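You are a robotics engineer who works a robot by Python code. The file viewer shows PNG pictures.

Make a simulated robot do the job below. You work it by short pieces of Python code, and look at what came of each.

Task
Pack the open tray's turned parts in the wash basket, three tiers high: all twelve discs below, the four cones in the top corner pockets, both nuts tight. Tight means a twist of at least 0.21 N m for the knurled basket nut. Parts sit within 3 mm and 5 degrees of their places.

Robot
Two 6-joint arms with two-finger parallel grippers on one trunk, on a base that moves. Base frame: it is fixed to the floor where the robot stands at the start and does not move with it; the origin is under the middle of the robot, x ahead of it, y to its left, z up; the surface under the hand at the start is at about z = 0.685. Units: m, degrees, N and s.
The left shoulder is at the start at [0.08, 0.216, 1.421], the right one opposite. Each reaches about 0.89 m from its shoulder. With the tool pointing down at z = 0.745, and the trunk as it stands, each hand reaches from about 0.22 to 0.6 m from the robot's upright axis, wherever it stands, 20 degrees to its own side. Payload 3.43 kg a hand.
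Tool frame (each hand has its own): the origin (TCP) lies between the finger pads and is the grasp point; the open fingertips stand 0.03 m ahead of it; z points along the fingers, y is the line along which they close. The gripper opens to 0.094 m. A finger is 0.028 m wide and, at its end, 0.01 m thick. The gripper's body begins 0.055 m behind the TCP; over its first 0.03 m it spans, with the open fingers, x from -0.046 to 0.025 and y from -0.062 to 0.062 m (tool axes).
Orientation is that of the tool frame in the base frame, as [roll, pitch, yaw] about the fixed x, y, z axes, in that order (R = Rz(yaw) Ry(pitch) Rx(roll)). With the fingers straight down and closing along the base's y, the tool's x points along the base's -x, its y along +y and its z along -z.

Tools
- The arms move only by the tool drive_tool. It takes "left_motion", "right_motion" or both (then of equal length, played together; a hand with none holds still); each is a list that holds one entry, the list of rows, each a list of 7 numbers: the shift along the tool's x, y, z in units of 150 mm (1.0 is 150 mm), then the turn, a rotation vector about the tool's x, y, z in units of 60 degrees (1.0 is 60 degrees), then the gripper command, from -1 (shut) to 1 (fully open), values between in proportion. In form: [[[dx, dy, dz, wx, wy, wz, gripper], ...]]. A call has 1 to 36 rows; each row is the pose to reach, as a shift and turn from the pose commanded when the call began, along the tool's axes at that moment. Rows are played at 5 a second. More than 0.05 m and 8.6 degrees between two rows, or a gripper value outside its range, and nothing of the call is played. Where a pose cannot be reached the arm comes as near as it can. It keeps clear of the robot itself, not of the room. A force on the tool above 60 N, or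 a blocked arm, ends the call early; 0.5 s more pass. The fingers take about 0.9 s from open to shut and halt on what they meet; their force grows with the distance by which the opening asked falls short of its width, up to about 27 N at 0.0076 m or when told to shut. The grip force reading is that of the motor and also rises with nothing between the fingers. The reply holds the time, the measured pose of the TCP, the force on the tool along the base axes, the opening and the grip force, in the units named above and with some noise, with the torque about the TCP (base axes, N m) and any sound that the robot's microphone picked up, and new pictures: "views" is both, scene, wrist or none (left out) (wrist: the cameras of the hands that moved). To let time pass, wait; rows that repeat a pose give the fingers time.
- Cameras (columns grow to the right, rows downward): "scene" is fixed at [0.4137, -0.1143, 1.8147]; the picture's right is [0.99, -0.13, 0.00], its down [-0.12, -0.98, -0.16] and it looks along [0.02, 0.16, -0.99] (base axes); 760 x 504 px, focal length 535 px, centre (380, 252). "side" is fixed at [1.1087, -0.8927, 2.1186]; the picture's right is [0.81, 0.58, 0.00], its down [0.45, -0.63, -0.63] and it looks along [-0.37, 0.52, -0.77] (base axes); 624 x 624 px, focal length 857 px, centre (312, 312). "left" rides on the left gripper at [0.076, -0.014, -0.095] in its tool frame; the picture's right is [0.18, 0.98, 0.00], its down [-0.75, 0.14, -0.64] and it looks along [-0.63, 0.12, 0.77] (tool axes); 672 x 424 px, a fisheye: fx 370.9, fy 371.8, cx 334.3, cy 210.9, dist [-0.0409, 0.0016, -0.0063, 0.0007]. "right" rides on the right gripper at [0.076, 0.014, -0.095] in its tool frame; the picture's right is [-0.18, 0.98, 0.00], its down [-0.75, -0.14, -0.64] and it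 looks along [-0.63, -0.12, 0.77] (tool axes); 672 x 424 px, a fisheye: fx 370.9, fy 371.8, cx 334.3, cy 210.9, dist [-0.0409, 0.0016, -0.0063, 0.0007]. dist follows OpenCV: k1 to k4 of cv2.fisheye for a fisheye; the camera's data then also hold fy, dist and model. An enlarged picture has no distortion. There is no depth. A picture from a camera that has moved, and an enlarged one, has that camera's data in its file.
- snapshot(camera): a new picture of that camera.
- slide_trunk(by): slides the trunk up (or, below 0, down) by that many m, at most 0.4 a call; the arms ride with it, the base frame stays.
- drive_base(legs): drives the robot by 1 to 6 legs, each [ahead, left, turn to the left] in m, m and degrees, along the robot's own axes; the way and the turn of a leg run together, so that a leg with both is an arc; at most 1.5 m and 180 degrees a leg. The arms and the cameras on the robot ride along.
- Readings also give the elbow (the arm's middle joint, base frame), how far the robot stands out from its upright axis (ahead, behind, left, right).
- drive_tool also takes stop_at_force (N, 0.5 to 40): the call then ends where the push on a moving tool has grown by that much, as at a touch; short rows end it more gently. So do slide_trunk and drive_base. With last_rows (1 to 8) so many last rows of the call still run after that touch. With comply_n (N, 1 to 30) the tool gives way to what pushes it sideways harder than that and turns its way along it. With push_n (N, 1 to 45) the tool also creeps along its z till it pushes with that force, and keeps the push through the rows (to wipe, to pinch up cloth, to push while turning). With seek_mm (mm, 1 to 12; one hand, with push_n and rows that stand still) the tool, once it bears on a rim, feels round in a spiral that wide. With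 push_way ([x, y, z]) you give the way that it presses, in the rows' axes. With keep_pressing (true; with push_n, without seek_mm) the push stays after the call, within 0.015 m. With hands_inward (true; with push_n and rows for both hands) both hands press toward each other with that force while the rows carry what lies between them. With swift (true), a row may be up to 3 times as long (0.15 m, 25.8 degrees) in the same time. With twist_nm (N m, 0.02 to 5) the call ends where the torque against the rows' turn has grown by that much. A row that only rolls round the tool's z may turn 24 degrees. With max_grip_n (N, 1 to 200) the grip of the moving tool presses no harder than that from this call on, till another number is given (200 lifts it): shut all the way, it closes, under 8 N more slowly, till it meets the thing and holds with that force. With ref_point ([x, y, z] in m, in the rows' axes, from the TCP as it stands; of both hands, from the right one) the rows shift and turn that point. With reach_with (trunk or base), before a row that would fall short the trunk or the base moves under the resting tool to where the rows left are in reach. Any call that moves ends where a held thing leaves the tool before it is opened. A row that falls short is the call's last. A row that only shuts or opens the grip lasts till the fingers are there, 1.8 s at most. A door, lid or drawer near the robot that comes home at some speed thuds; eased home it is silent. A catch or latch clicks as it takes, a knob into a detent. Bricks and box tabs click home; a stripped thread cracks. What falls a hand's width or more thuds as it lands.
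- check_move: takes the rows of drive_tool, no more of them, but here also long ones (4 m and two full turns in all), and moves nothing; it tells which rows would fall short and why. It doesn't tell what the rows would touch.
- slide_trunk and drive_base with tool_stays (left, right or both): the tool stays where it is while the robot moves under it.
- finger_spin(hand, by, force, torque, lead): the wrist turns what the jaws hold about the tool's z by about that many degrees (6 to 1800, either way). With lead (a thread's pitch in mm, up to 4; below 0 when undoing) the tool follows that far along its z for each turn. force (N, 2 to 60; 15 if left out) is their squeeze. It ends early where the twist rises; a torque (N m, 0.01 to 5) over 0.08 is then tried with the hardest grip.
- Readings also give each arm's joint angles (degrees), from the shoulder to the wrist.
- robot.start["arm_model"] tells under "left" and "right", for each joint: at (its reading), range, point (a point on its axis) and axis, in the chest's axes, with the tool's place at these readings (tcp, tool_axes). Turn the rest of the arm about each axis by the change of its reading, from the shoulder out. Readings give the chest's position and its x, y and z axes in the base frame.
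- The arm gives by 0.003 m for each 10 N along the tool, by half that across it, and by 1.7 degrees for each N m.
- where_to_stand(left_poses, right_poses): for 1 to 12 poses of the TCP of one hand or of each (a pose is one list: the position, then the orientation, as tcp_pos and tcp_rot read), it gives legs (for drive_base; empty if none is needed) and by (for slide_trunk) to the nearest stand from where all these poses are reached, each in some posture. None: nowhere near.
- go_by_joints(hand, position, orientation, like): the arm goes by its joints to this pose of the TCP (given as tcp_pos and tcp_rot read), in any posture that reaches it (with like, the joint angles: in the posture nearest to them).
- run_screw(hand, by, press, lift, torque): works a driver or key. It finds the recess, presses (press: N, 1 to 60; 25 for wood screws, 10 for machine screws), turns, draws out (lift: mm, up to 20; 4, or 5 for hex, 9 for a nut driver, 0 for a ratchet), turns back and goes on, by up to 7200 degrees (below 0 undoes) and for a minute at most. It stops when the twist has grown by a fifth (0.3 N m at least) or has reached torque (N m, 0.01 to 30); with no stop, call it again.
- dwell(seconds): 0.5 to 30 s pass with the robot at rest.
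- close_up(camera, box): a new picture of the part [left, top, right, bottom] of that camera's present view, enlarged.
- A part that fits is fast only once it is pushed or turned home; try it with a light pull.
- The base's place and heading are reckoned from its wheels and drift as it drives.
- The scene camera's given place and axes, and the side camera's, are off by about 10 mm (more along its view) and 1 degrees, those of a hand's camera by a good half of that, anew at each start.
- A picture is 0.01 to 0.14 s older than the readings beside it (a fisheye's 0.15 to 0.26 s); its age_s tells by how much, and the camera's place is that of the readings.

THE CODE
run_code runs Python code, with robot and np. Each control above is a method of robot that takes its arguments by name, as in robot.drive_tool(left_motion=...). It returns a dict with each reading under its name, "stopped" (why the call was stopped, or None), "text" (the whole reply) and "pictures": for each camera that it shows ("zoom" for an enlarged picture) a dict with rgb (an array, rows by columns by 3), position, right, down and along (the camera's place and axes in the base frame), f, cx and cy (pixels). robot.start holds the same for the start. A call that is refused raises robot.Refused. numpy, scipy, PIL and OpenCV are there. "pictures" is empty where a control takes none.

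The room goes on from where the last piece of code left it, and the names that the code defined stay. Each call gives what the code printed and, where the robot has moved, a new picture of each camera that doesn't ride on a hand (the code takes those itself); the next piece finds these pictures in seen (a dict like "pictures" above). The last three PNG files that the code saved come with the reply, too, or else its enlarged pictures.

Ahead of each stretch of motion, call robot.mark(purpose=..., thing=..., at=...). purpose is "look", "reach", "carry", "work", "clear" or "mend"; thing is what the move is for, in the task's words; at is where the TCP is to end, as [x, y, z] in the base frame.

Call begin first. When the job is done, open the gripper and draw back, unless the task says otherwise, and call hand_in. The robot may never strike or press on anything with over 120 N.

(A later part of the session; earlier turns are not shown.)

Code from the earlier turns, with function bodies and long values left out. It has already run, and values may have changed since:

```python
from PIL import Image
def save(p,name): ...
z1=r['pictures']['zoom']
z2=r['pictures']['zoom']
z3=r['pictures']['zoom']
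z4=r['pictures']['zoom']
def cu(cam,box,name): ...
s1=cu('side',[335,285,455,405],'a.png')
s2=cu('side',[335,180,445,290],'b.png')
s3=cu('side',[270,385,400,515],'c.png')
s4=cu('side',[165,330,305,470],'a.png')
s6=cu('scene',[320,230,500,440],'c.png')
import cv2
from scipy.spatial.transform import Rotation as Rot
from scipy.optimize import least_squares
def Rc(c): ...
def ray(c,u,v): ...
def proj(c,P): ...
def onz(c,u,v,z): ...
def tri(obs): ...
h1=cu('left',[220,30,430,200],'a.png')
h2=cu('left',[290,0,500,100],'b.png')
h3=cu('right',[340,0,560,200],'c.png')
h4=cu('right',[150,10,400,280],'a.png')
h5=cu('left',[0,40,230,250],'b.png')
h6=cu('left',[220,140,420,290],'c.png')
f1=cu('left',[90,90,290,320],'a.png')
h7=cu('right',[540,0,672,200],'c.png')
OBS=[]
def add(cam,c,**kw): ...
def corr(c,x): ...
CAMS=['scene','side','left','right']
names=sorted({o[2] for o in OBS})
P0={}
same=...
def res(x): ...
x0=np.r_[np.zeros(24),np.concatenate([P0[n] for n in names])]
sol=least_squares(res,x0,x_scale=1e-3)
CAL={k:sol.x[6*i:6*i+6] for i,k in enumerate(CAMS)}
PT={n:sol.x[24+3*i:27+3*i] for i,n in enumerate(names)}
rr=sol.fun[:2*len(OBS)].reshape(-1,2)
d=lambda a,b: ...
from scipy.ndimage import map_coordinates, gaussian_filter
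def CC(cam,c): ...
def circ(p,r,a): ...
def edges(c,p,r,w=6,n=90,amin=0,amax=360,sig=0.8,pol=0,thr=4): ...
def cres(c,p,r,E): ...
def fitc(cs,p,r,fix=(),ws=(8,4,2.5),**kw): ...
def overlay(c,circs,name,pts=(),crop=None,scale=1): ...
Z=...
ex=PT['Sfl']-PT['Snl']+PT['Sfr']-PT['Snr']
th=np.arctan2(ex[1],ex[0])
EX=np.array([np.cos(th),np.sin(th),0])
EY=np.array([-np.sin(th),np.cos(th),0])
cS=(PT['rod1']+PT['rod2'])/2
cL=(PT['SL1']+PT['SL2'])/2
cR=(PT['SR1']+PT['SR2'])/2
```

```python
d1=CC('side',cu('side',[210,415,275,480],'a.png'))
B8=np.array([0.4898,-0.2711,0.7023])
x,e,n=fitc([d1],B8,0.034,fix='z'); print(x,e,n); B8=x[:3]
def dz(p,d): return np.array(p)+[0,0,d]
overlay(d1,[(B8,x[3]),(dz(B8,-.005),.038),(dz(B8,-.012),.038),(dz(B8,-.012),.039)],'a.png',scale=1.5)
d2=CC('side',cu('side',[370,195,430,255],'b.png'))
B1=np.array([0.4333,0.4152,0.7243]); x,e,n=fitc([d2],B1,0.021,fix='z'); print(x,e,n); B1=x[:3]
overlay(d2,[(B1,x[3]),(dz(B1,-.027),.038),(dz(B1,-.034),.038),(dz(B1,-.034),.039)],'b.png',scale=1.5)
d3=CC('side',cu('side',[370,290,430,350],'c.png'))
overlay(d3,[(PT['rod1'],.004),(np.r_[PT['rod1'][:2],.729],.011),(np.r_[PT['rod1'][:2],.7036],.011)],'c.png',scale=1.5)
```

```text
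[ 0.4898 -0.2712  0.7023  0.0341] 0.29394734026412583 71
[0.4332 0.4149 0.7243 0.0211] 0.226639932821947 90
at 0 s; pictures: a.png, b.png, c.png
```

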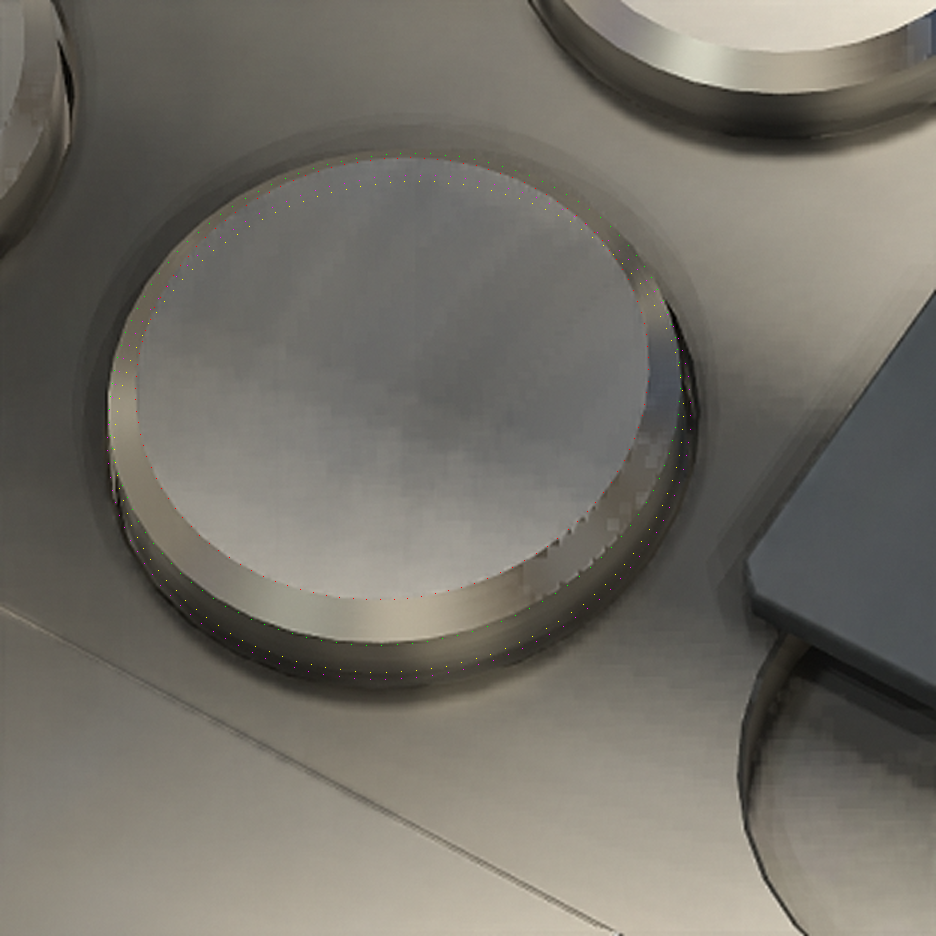

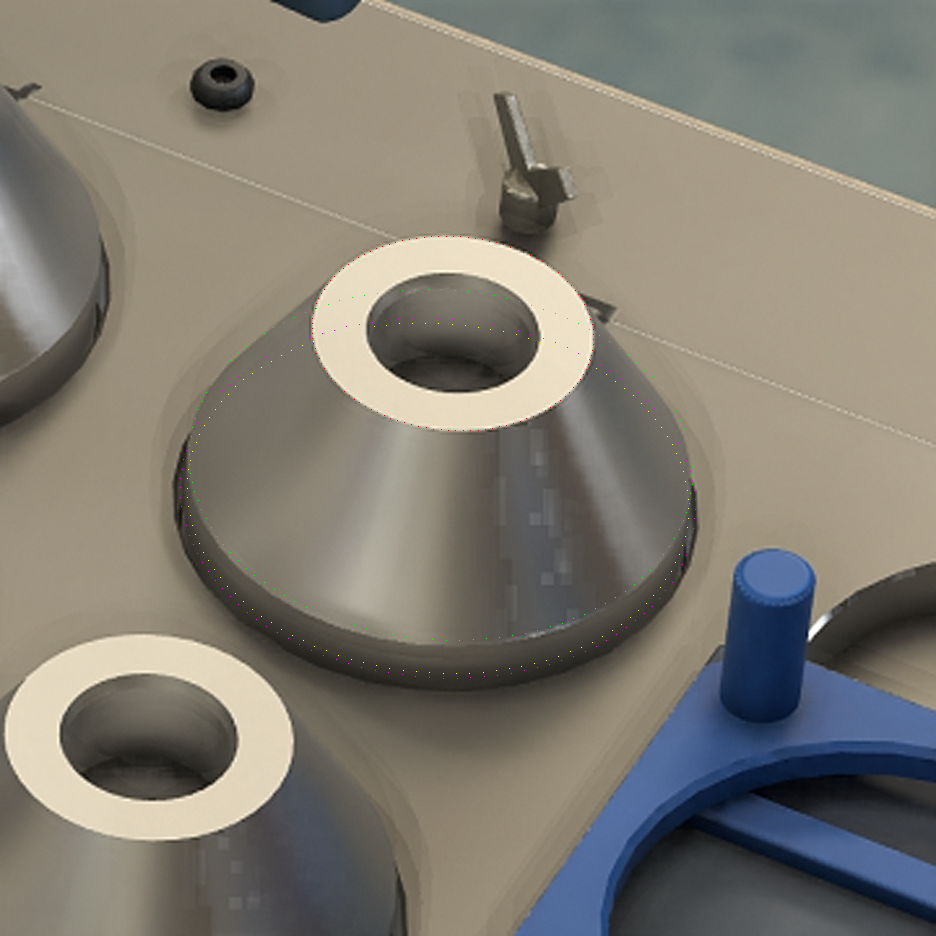

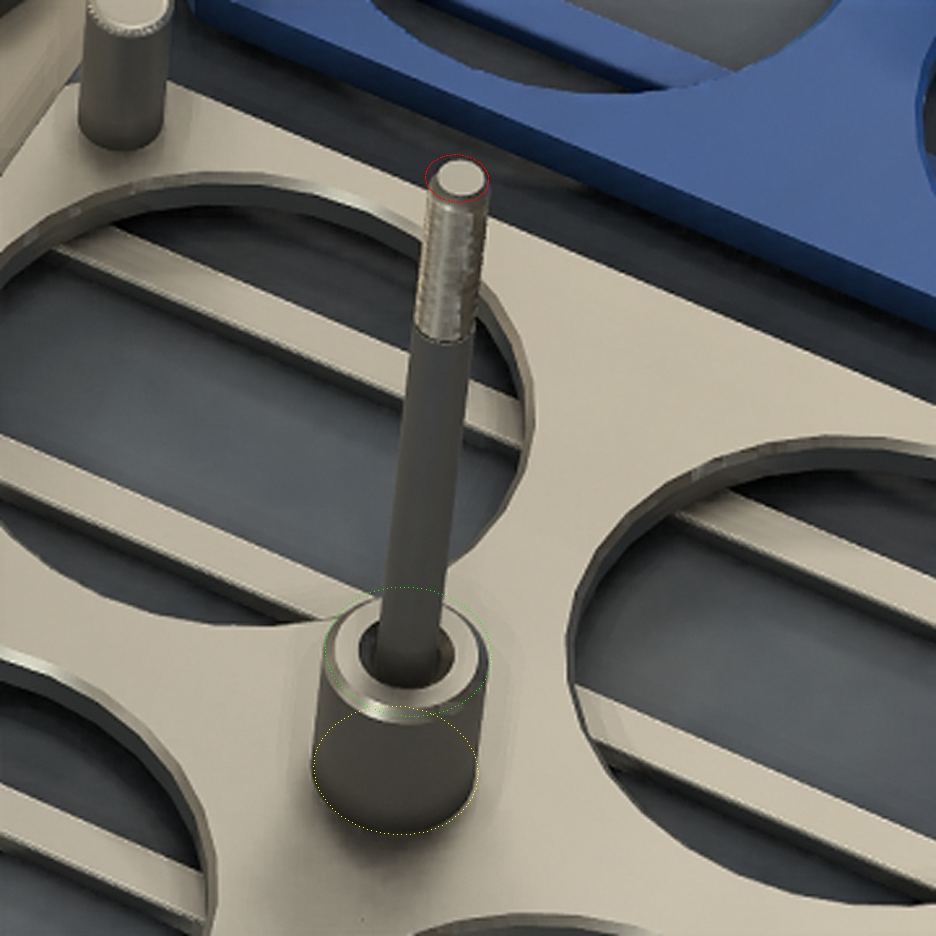

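```python
g1=CC('side',cu('side',[60,100,330,480],'a.png'))
g2=CC('scene',cu('scene',[100,170,380,420],'b.png'))
g3=CC('side',cu('side',[340,70,450,200],'c.png'))
```

```text
at 0 s; pictures: a.png, b.png, c.png
```

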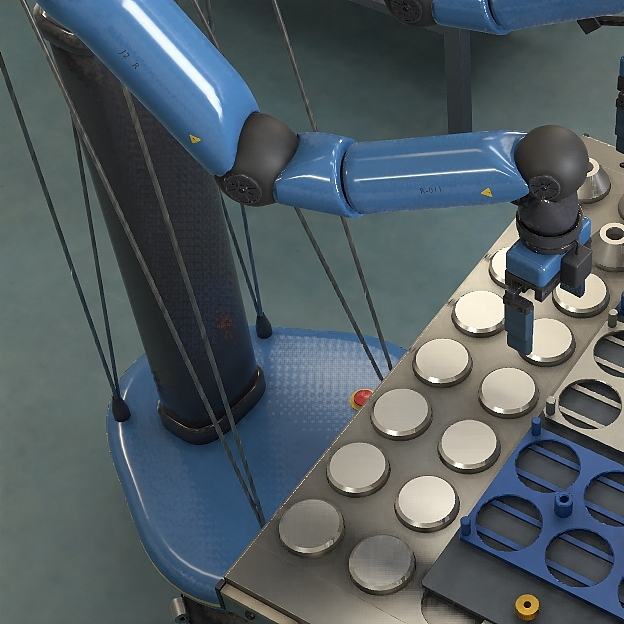

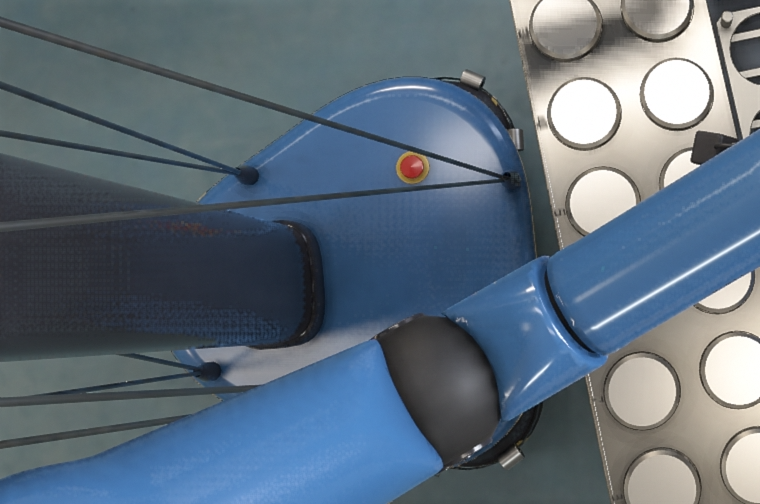

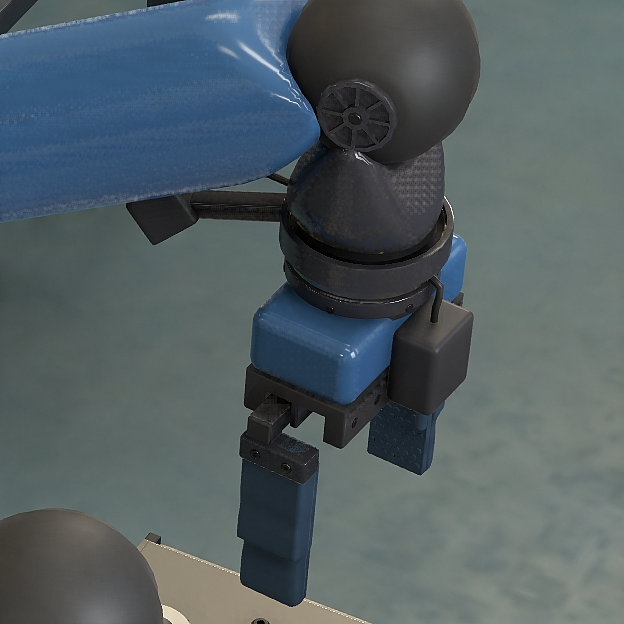

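```python
def line3(c1,a,b,c2,d,e,zs):
    n1=np.cross(ray(c1,*a),ray(c1,*b)); n2=np.cross(ray(c2,*d),ray(c2,*e))
    return [np.linalg.solve(np.array([n1,n2,[0,0,1]]),[n1@c1['position'],n2@c2['position'],z]) for z in zs]
print(line3(g2,(0,22),(505,178),g1,(273,0),(390,367),[.3,.55,.6,.685,1.0]))
print(line3(g2,(0,228),(505,182),g1,(299,210),(383,380),[.3,.55,.6,.685,1.0]))
sc=CC('scene',robot.start['pictures']['scene']); sd=CC('side',robot.start['pictures']['side'])
print('tray edge',onz(g2,513,10,.687),onz(g2,612,500,.687), onz(g1,222,578,.687))
g4=CC('scene',cu('scene',[480,0,760,480],'a.png'))
g5=CC('side',cu('side',[100,420,420,624],'b.png'))
g6=CC('right',cu('right',[500,150,672,400],'c.png'))
```

```text
[array([0.2111, 0.1138, 0.3   ]), array([0.1573, 0.1168, 0.55  ]), array([0.1465, 0.1174, 0.6   ]), array([0.1282, 0.1184, 0.685 ]), array([0.0604, 0.1221, 1.    ])]
[array([0.2213, 0.1057, 0.3   ]), array([0.1719, 0.0733, 0.55  ]), array([0.162 , 0.0668, 0.6   ]), array([0.1452, 0.0557, 0.685 ]), array([0.0829, 0.0148, 1.    ])]
tray edge [0.2942 0.2361 0.687 ] [ 0.3386 -0.2856  0.687 ] [ 0.3448 -0.3896  0.687 ]
at 0 s; pictures: a.png, b.png, c.png
```

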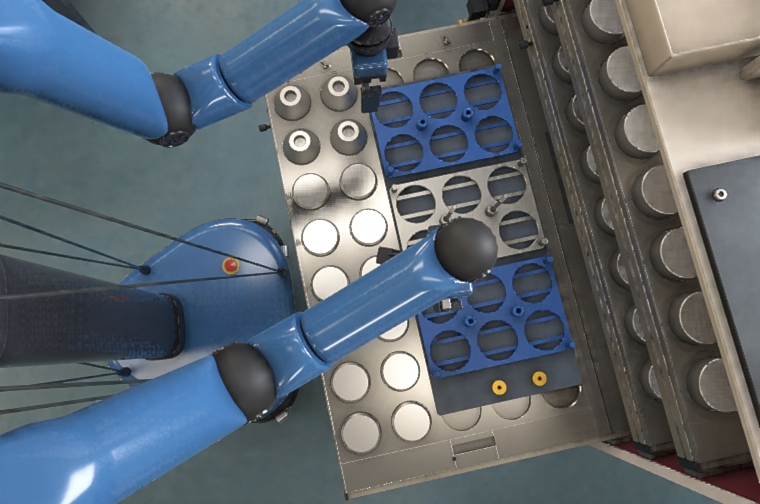

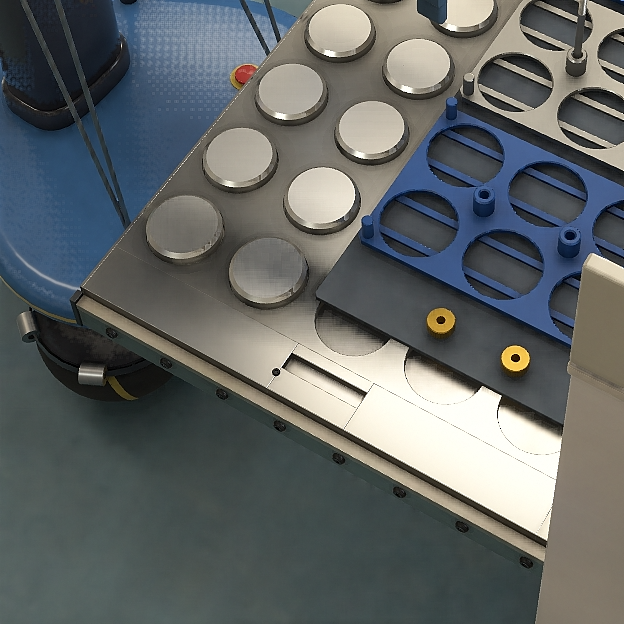

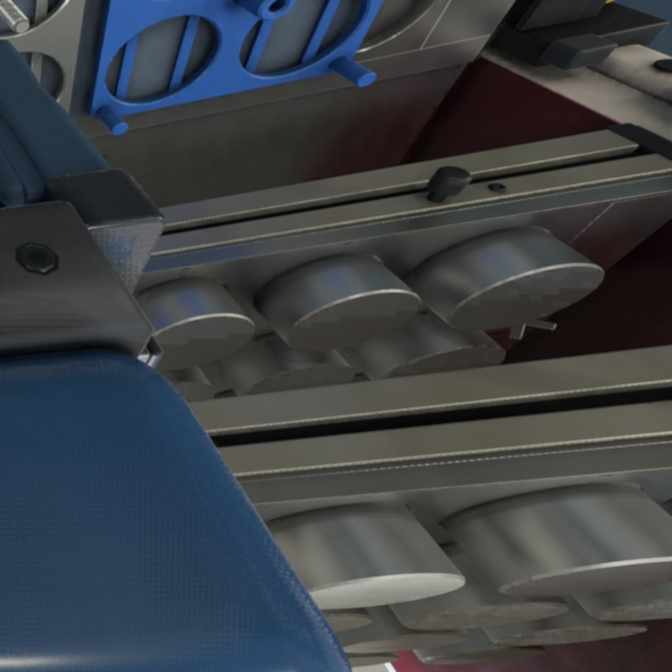

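```python
def pose(r,h): return np.array(r[h+'_tcp_pos']),Rot.from_euler('xyz',r[h+'_tcp_rot'],degrees=True).as_matrix()
st=robot.start
def tool_plane(c,h,u,v,y,r=st):
    p,R=pose(r,h); o=R.T@(c['position']-p); d=R.T@ray(c,u,v); return o+d*(y-o[1])/d[1]
print(tool_plane(Z['f1'],'left',507,116,-.047),tool_plane(Z['f2'],'left',147,107,.047),tool_plane(Z['f2'],'left',84,228,.047))
print('rails',tool_plane(Z['f2'],'left',170,212,.047),tool_plane(Z['f2'],'left',112,315,.047),tool_plane(Z['f1'],'left',487,210,-.047),tool_plane(Z['f1'],'left',485,328,-.047))
for h in('left','right'):
    p,R=pose(st,h); c=st['pictures'][h]; print(h,R.T@(c['position']-p),(R.T@Rc(c)).T)
k1=cu('right',[180,135,260,235],'a.png'); k2=cu('right',[430,95,510,195],'b.png')
k3=CC('scene',cu('scene',[500,0,620,120],'c.png'))
```

```text
[ 0.0001 -0.047   0.0565] [0.0166 0.047  0.0236] [-0.0082  0.047   0.0246]
rails [0.0113 0.047  0.0042] [-0.009   0.047   0.0042] [-0.0105 -0.047   0.0402] [-0.036  -0.047   0.0376]
left [ 0.0764 -0.0129 -0.095 ] [[ 0.1836  0.983   0.0019]
 [-0.7522  0.1418 -0.6434]
 [-0.6328  0.1167  0.7654]]
right [ 0.0775  0.0154 -0.0943] [[-0.1848  0.9828 -0.0001]
 [-0.7529 -0.1417 -0.6428]
 [-0.6317 -0.1187  0.7661]]
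at 0 s; pictures: a.png, b.png, c.png
```

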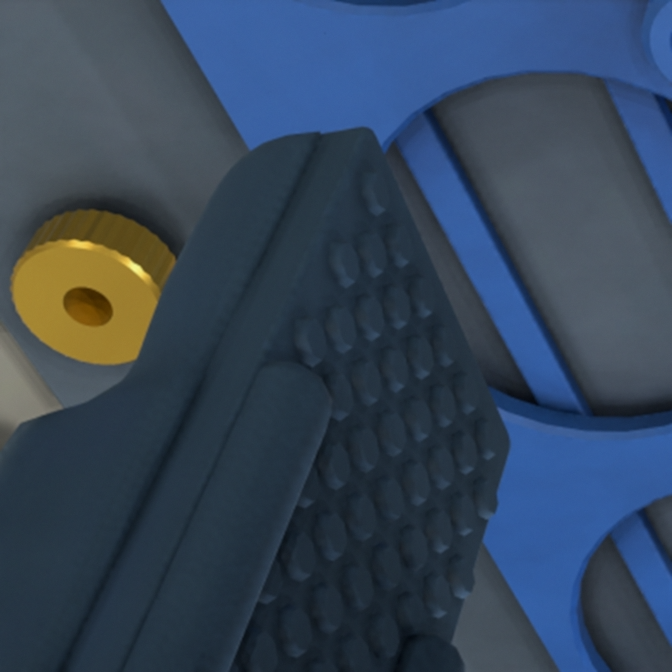

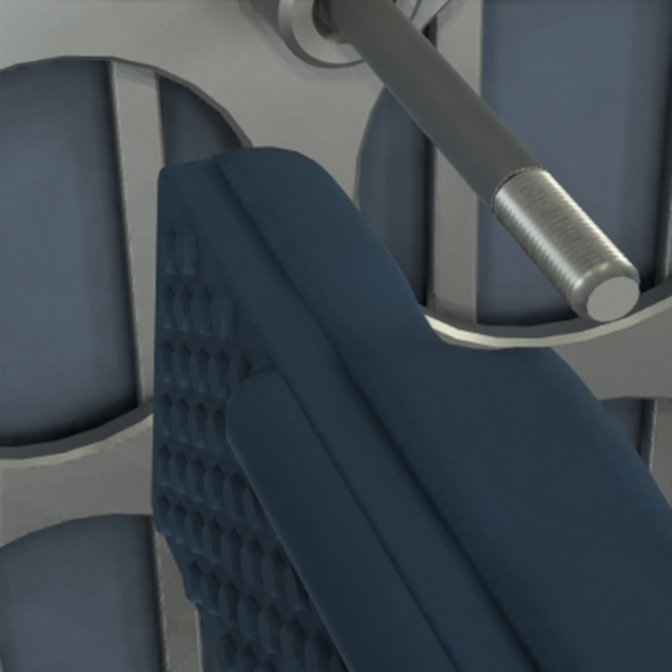

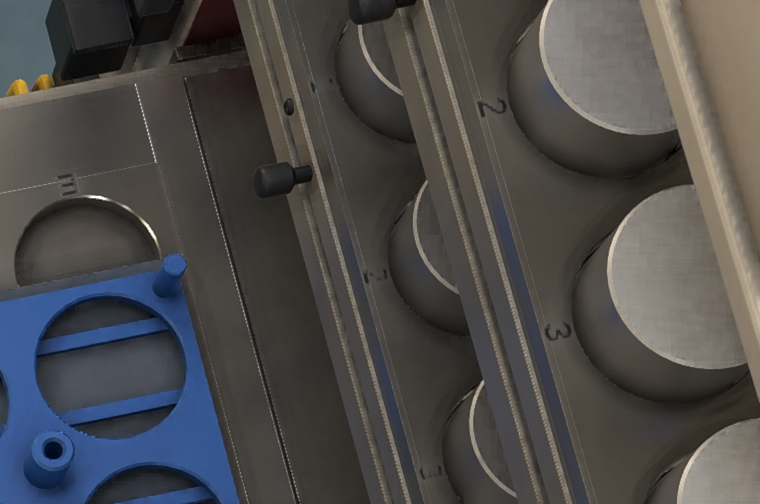

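```python
print('knob',tri([(k3,275,180),(g6,450,182)]))
m1=cu('left',[155,270,300,340],'a.png'); m2=cu('left',[465,300,575,360],'b.png')
m3=cu('right',[135,290,250,350],'c.png')
```

```text
knob (array([0.7931, 0.4127, 0.8098]), [np.float64(0.00024578319560963256), np.float64(0.00024626720439357665)])
at 0 s; pictures: a.png, b.png, c.png
```

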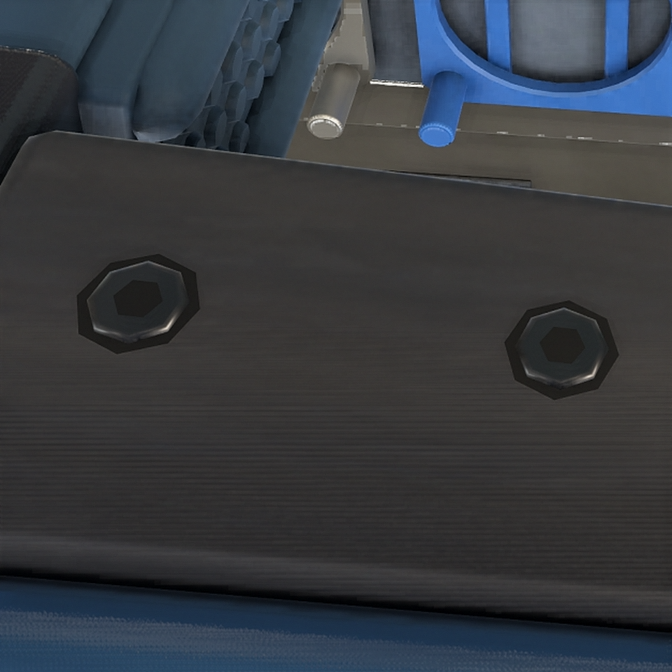

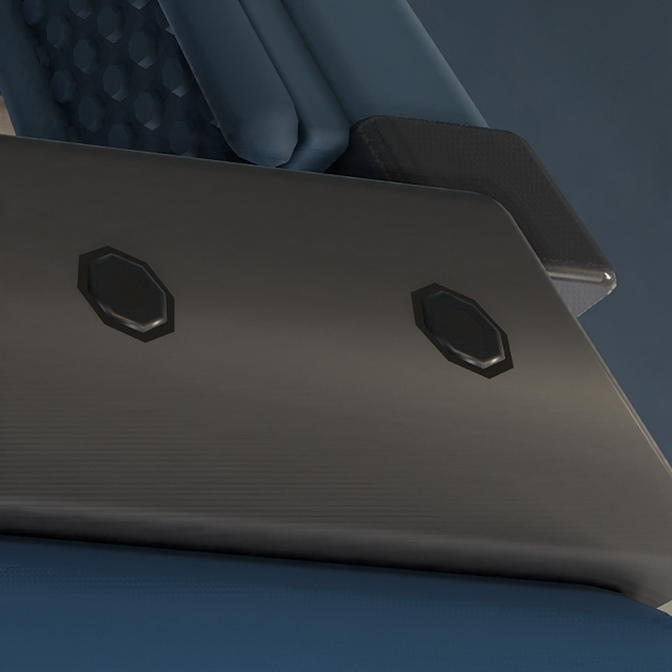

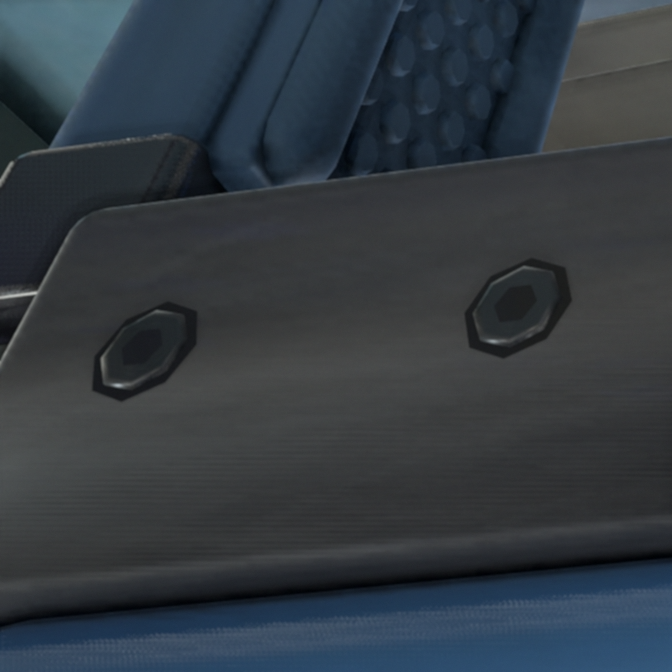

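```python
m4=cu('right',[410,255,545,325],'a.png')
m5=cu('left',[190,95,260,215],'b.png')
m6=cu('left',[425,140,500,225],'c.png')
```

```text
at 0 s; pictures: a.png, b.png, c.png
```

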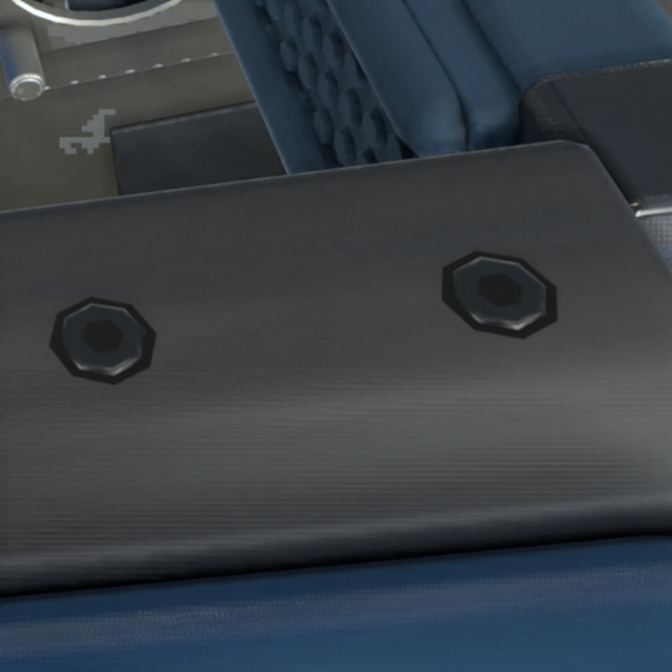

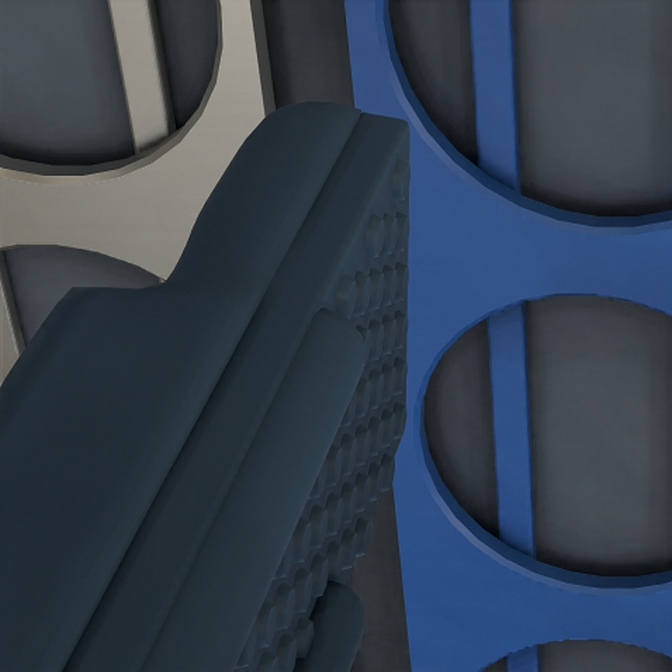

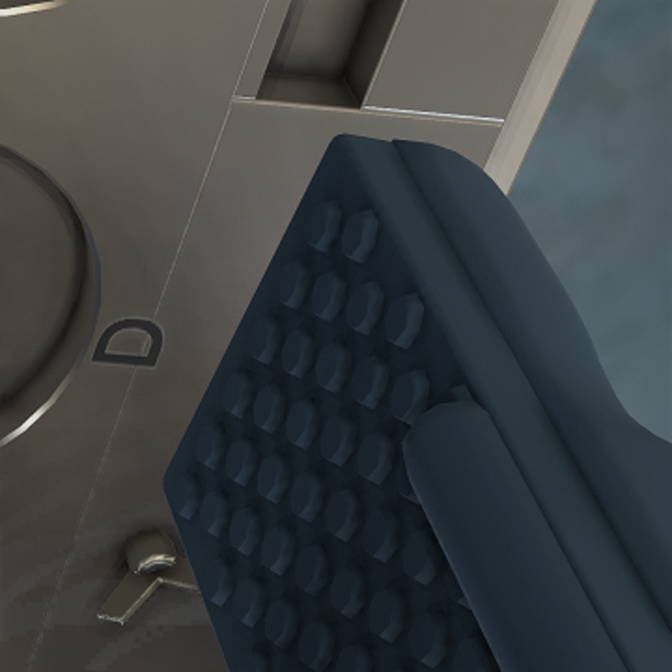

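```python
def nomcam(h):
    s=-1 if h=='left' else 1
    a=np.arcsin(.1842); t=np.radians(40)
    right=np.array([-s*np.sin(a),np.cos(a),0]); along=np.array([-np.sin(t)*np.cos(a),-s*np.sin(t)*np.sin(a),np.cos(t)])
    return dict(position=np.array([.0764,s*.0142,-.095]),right=right,down=np.cross(along,right),along=along)
def intool(h,c):
    c2={k:v for k,v in c.items() if k not in('rgb','_g')}; c2.update(nomcam(h)); return c2
FO=[('left',m5,'t',1,-1,408,121),('left',m5,'t',-1,-1,404,432),('left',m6,'t',1,1,340,133),('left',m6,'t',-1,1,163,484),
    ('right',k1,'t',1,-1,371,127),('right',k1,'t',-1,-1,510,440),('right',k2,'t',1,1,161,168),('right',k2,'t',-1,1,153,512),
    ('left',m1,'o',1,-1,138.5,303.5),('left',m1,'i',1,-1,562,350),('left',m2,'i',1,1,126.5,294),('left',m2,'o',1,1,462.5,330.5),
    ('right',m3,'o',1,-1,145,351.5),('right',m3,'i',1,-1,518.5,308),('right',m4,'i',1,1,103,340),('right',m4,'o',1,1,500,294.5)]
FO=[(h,intool(h,c),k,sx,sy,u,v) for h,c,k,sx,sy,u,v in FO]
G0=np.array([.013,.047,.0295,.025,.04,.022,-.063]); GS=np.array([.001,.0007,.0005,.001,.01,.01,.005])
def fres(C,G):
    r=[]
    for h,c,k,sx,sy,u,v in FO:
        P={'t':[sx*G[0],sy*G[1],G[2]],'o':[G[3],sy*G[4],G[6]],'i':[G[3],sy*G[5],G[6]]}[k]
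        r+=list((proj(corr(c,C[h]),np.array(P))[0]-[u,v])/(4. if k=='t' else 1.))
    return r+list((G-G0)/GS)
def res2(x):
    C={k:x[6*i:6*i+6] for i,k in enumerate(CAMS)}
    return np.r_[res(x[:-7]),fres(C,x[-7:])]
sol2=least_squares(res2,np.r_[sol.x,G0],x_scale=1e-3)
CAL={k:sol2.x[6*i:6*i+6] for i,k in enumerate(CAMS)}; PT={n:sol2.x[24+3*i:27+3*i] for i,n in enumerate(names)}; G=sol2.x[-7:]
for k in CAMS: print(k,CAL[k][:3]*1000,np.degrees(CAL[k][3:]))
print(G); print(np.array(fres(CAL,G)).round(1))
for n in names: print(n,PT[n])
print('rms',sol2.fun[:2*len(OBS)].std())
cov=np.linalg.inv(sol2.jac.T@sol2.jac); print(np.sqrt(np.diag(cov))[12:30]*1000)
for h in('left','right'): print(h,corr(nomcam(h),CAL[h])['position'])
```

```text
scene [-0.9909 -2.4996 -2.3819] [-1.1501 -0.0399 -0.1924]
side [8.2817 4.2391 2.4287] [ 0.8232 -0.1665  0.593 ]
left [-6.5104 -0.1756 -4.7031] [-0.2333  0.249  -0.2692]
right [-2.1565  1.8839 -8.8405] [0.1239 0.3238 0.2758]
[ 0.0135  0.0471  0.0296  0.0237  0.0388  0.0213 -0.063 ]
[-0.2  0.5 -0.3 -0.2 -0.8  0.5 -0.3  0.5 -0.7 -0.5 -0.2  0.5 -0.3 -0.4 -0.  -0.8 -0.3  0.3  0.2 -0.   0.3 -0.3  0.1 -0.2  0.3  0.   0.   0.   0.1  0.4 -0.2
 -0.4  0.5  0.1  0.1 -1.3 -0.1 -0.1 -0. ]
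A1 [0.331  0.4029 0.7286]
A2 [0.3395 0.3062 0.7286]
A8 [ 0.3916 -0.2802  0.7063]
B1 [0.4301 0.4113 0.7285]
B2 [0.4381 0.3135 0.7288]
B8 [ 0.4914 -0.2715  0.7059]
Lfl [0.7612 0.4122 0.734 ]
Lfr [0.7756 0.2451 0.7338]
Lnl [0.499  0.3894 0.7336]
Lnr [0.5135 0.2217 0.7338]
Rfl [0.7974 0.0045 0.7339]
Rfr [ 0.8121 -0.1627  0.734 ]
Rnl [ 0.5344 -0.0193  0.7338]
Rnr [ 0.5494 -0.1862  0.7338]
SL1 [0.5901 0.3129 0.7332]
SL2 [0.6842 0.3215 0.7334]
SR1 [ 0.6261 -0.0956  0.7333]
SR2 [ 0.7207 -0.0871  0.7331]
Sfl [0.7793 0.2082 0.7336]
Sfr [0.7945 0.041  0.7338]
Snl [0.5163 0.185  0.7339]
Snr [0.5316 0.0175 0.7339]
nut1 [ 0.6656 -0.2273  0.7151]
nut2 [ 0.7451 -0.2203  0.7151]
rod1 [0.6085 0.1089 0.8297]
rod2 [0.7035 0.1167 0.8297]
rms 0.6686349851178077
[0.1828 0.4773 1.7758 1.7103 0.8354 0.6498 0.1396 0.5101 1.8288 1.9664 1.1172 0.6457 1.4028 1.2774 2.2761 1.3638 1.1407 2.2761]
left [ 0.0783 -0.0212 -0.0985]
right [ 0.081   0.0129 -0.103 ]
at 0 s; pictures: none, as the robot has not moved
```

```python
RAW={}
def recal(cam,c):
    # put the nominal pose back, then apply the present calibration
    n=st['pictures'][cam]; c2=dict(c)
    for k in('position','right','down','along'): c2[k]=n[k]
    return CC(cam,c2)
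Z={n:CC(k,globals()[n]) for k,ns in dict(scene='z1 z2 z4 s6',side='z3 s1 s2 s3 s4 s5',left='h1 h2 h5 h6 f1 f2',right='h3 h4 h7').items() for n in ns.split()}
def tool_x(c,h,u,v,x,r=st):
    p,R=pose(r,h); o=R.T@(c['position']-p); d=R.T@ray(c,u,v); return o+d*(x-o[0])/d[0]
g3=recal('side',g3)
print('box',tool_x(g3,'left',428,415,-.046),tool_x(g3,'left',467,377,-.046),tool_x(g3,'left',432,350,-.046),tool_x(g3,'left',391,396,-.025))
print('rail',tool_x(g3,'left',343,449,-.024))
print('box R',tool_x(Z['s5'],'right',523,232,-.046),tool_x(Z['s5'],'right',559,196,-.046))
print('tip R',tool_x(Z['s5'],'right',403,400,-.014),tool_x(Z['s5'],'right',353,377,.014),'tip L',tool_x(g3,'left',295,606,-.014))
ex=PT['Sfl']-PT['Snl']+PT['Sfr']-PT['Snr']; th=np.arctan2(ex[1],ex[0]); print(np.degrees(th))
EX=np.array([np.cos(th),np.sin(th),0]); EY=np.array([-np.sin(th),np.cos(th),0])
PARTS={}
for col in 'AB':
    for row in range(1,9):
        p=PT[col+'1']+(PT[col+'8']-PT[col+'1'])*(row-1)/7; p[2]=0.7288 if row<3 else 0.707
        ims={1:'z4 h2 s2',2:'z4 h2 s2 h7',3:'z4 s5 h7',4:'z4 s5 h7',5:'s5 s6 h5',6:'s4 s5 h5',7:'s4 s6 h4',8:'s4 s6'}[row]
        x,e,n=fitc([Z[k] for k in ims.split()],p,0.021 if row<3 else .034,fix='z',ws=(5,3,2))
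        PARTS[col+str(row)]=x[:3]; print(col,row,x,round(e,2),n,(x[:3]@EX).round(4),(x[:3]@EY).round(4))
t1=CC('side',cu('side',[300,395,360,455],'a.png'))
t2=CC('left',cu('left',[270,120,350,190],'b.png'))
t3=CC('side',cu('side',[305,450,345,490],'c.png'))
```

```text
box [-0.046  -0.0116 -0.0572] [-0.046   0.0203 -0.0556] [-0.046  -0.0146 -0.0928] [-0.025  -0.0054 -0.0531]
rail [-0.024  -0.0412 -0.0492]
box R [-0.046  -0.0115 -0.0572] [-0.046   0.0162 -0.0548]
tip R [-0.014  -0.0524  0.0337] [ 0.014  -0.0503  0.0392] tip L [-0.014  -0.0524  0.0339]
5.08066062042673
A 1 [0.3303 0.4031 0.7288 0.0211] 0.2 128 0.3647 0.3723
A 2 [0.3391 0.3056 0.7288 0.0212] 0.06 97 0.3649 0.2744
A 3 [0.348  0.2065 0.707  0.0342] 0.52 175 0.365 0.1749
A 4 [0.3574 0.1091 0.707  0.0339] 0.35 253 0.3656 0.077
A 5 [0.3657 0.0117 0.707  0.034 ] 0.25 151 0.3653 -0.0207
A 6 [ 0.3734 -0.0855  0.707   0.034 ] 0.12 177 0.3644 -0.1183
A 7 [ 0.3826 -0.1832  0.707   0.034 ] 0.32 178 0.3649 -0.2164
A 8 [ 0.3906 -0.281   0.707   0.0339] 0.41 157 0.3642 -0.3145
B 1 [0.4309 0.4112 0.7288 0.021 ] 0.38 270 0.4656 0.3714
B 2 [0.4391 0.3134 0.7288 0.021 ] 0.33 360 0.4651 0.2733
B 3 [0.4477 0.2154 0.707  0.0339] 0.25 214 0.465 0.1749
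B 4 [0.4563 0.1179 0.707  0.034 ] 0.25 239 0.465 0.077
B 5 [0.4647 0.021  0.707  0.0339] 0.21 178 0.4648 -0.0202
B 6 [ 0.4736 -0.077   0.707   0.0339] 0.25 187 0.465 -0.1186
B 7 [ 0.4824 -0.1746  0.707   0.034 ] 0.39 205 0.4651 -0.2166
B 8 [ 0.4906 -0.2723  0.707   0.0339] 0.34 165 0.4646 -0.3147
at 0 s; pictures: a.png, b.png, c.png
```

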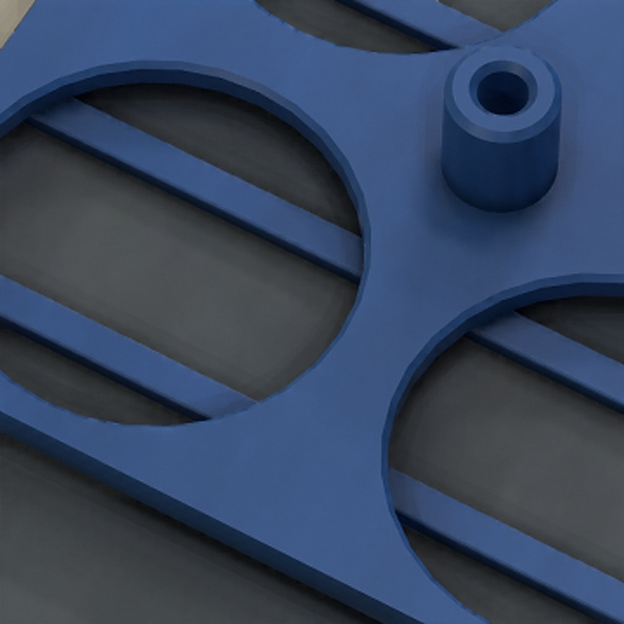

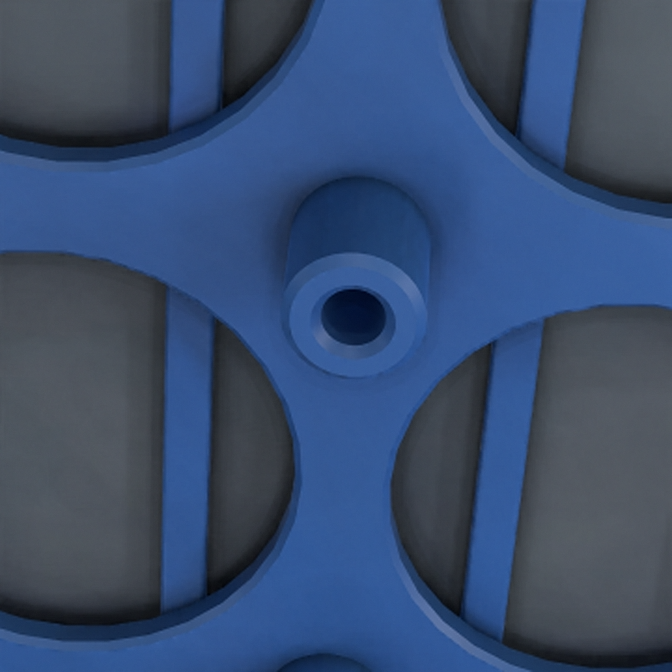

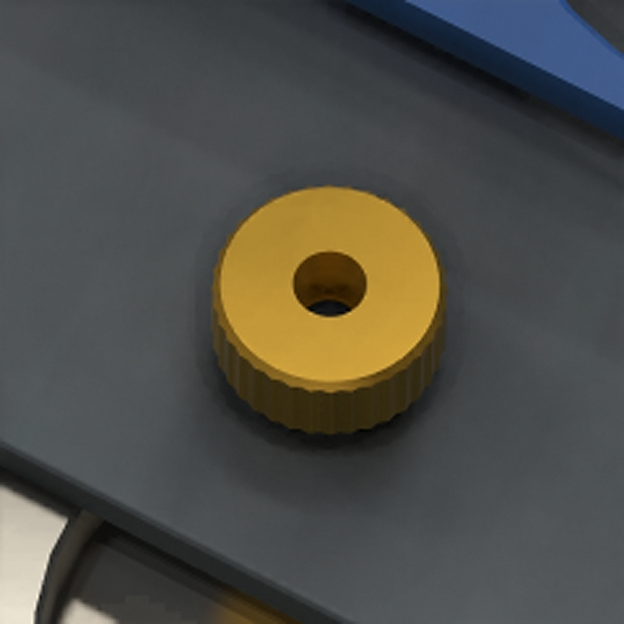

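```python
import time
robot.mark(purpose='reach',thing='first disc',at=[0.4736,-0.077,0.723])
r=robot.drive_base(legs=[[0.1215,0.0527,5.08]])
print(r['text']); last=r
```

```text
time: 2.4
left_tcp_pos: [0.5629, 0.4197, 0.9608]
left_tcp_rot: [180.0, -0.1, -174.8]
left_force: [-0.5, 0.1, -0.9]
left_ft_torque: [-0.01, 0.0, -0.01]
left_width: 0.0941
left_grip_force: 0.0
left_joint angles: [14.9, 10.1, 0.0, 103.8, 0.0, -113.9, -14.9]
left_elbow: [0.2749, 0.3108, 1.0749]
right_tcp_pos: [0.6657, 0.0884, 0.9606]
right_tcp_rot: [180.0, -0.1, -174.9]
right_force: [0.5, -0.1, -1.0]
right_ft_torque: [-0.02, 0.0, -0.04]
right_width: 0.0942
right_grip_force: 0.0
right_joint angles: [-23.0, 25.6, 0.0, 81.1, 0.0, -106.7, 23.0]
right_elbow: [0.3864, -0.0625, 1.1144]
trunk travel left (down, up): [-0.753, 0.087]
robot x, y, heading: [0.1194, 0.0578, 5.2]
stands out: [0.595, 0.377, 0.382, 0.366]
chest position: [0.1222, 0.0572, 1.4219]
chest axes: [[0.996, 0.0889, -0.0007], [-0.0889, 0.996, -0.0002], [0.0007, 0.0002, 1.0]]
at 2 s; pictures: scene, side
```

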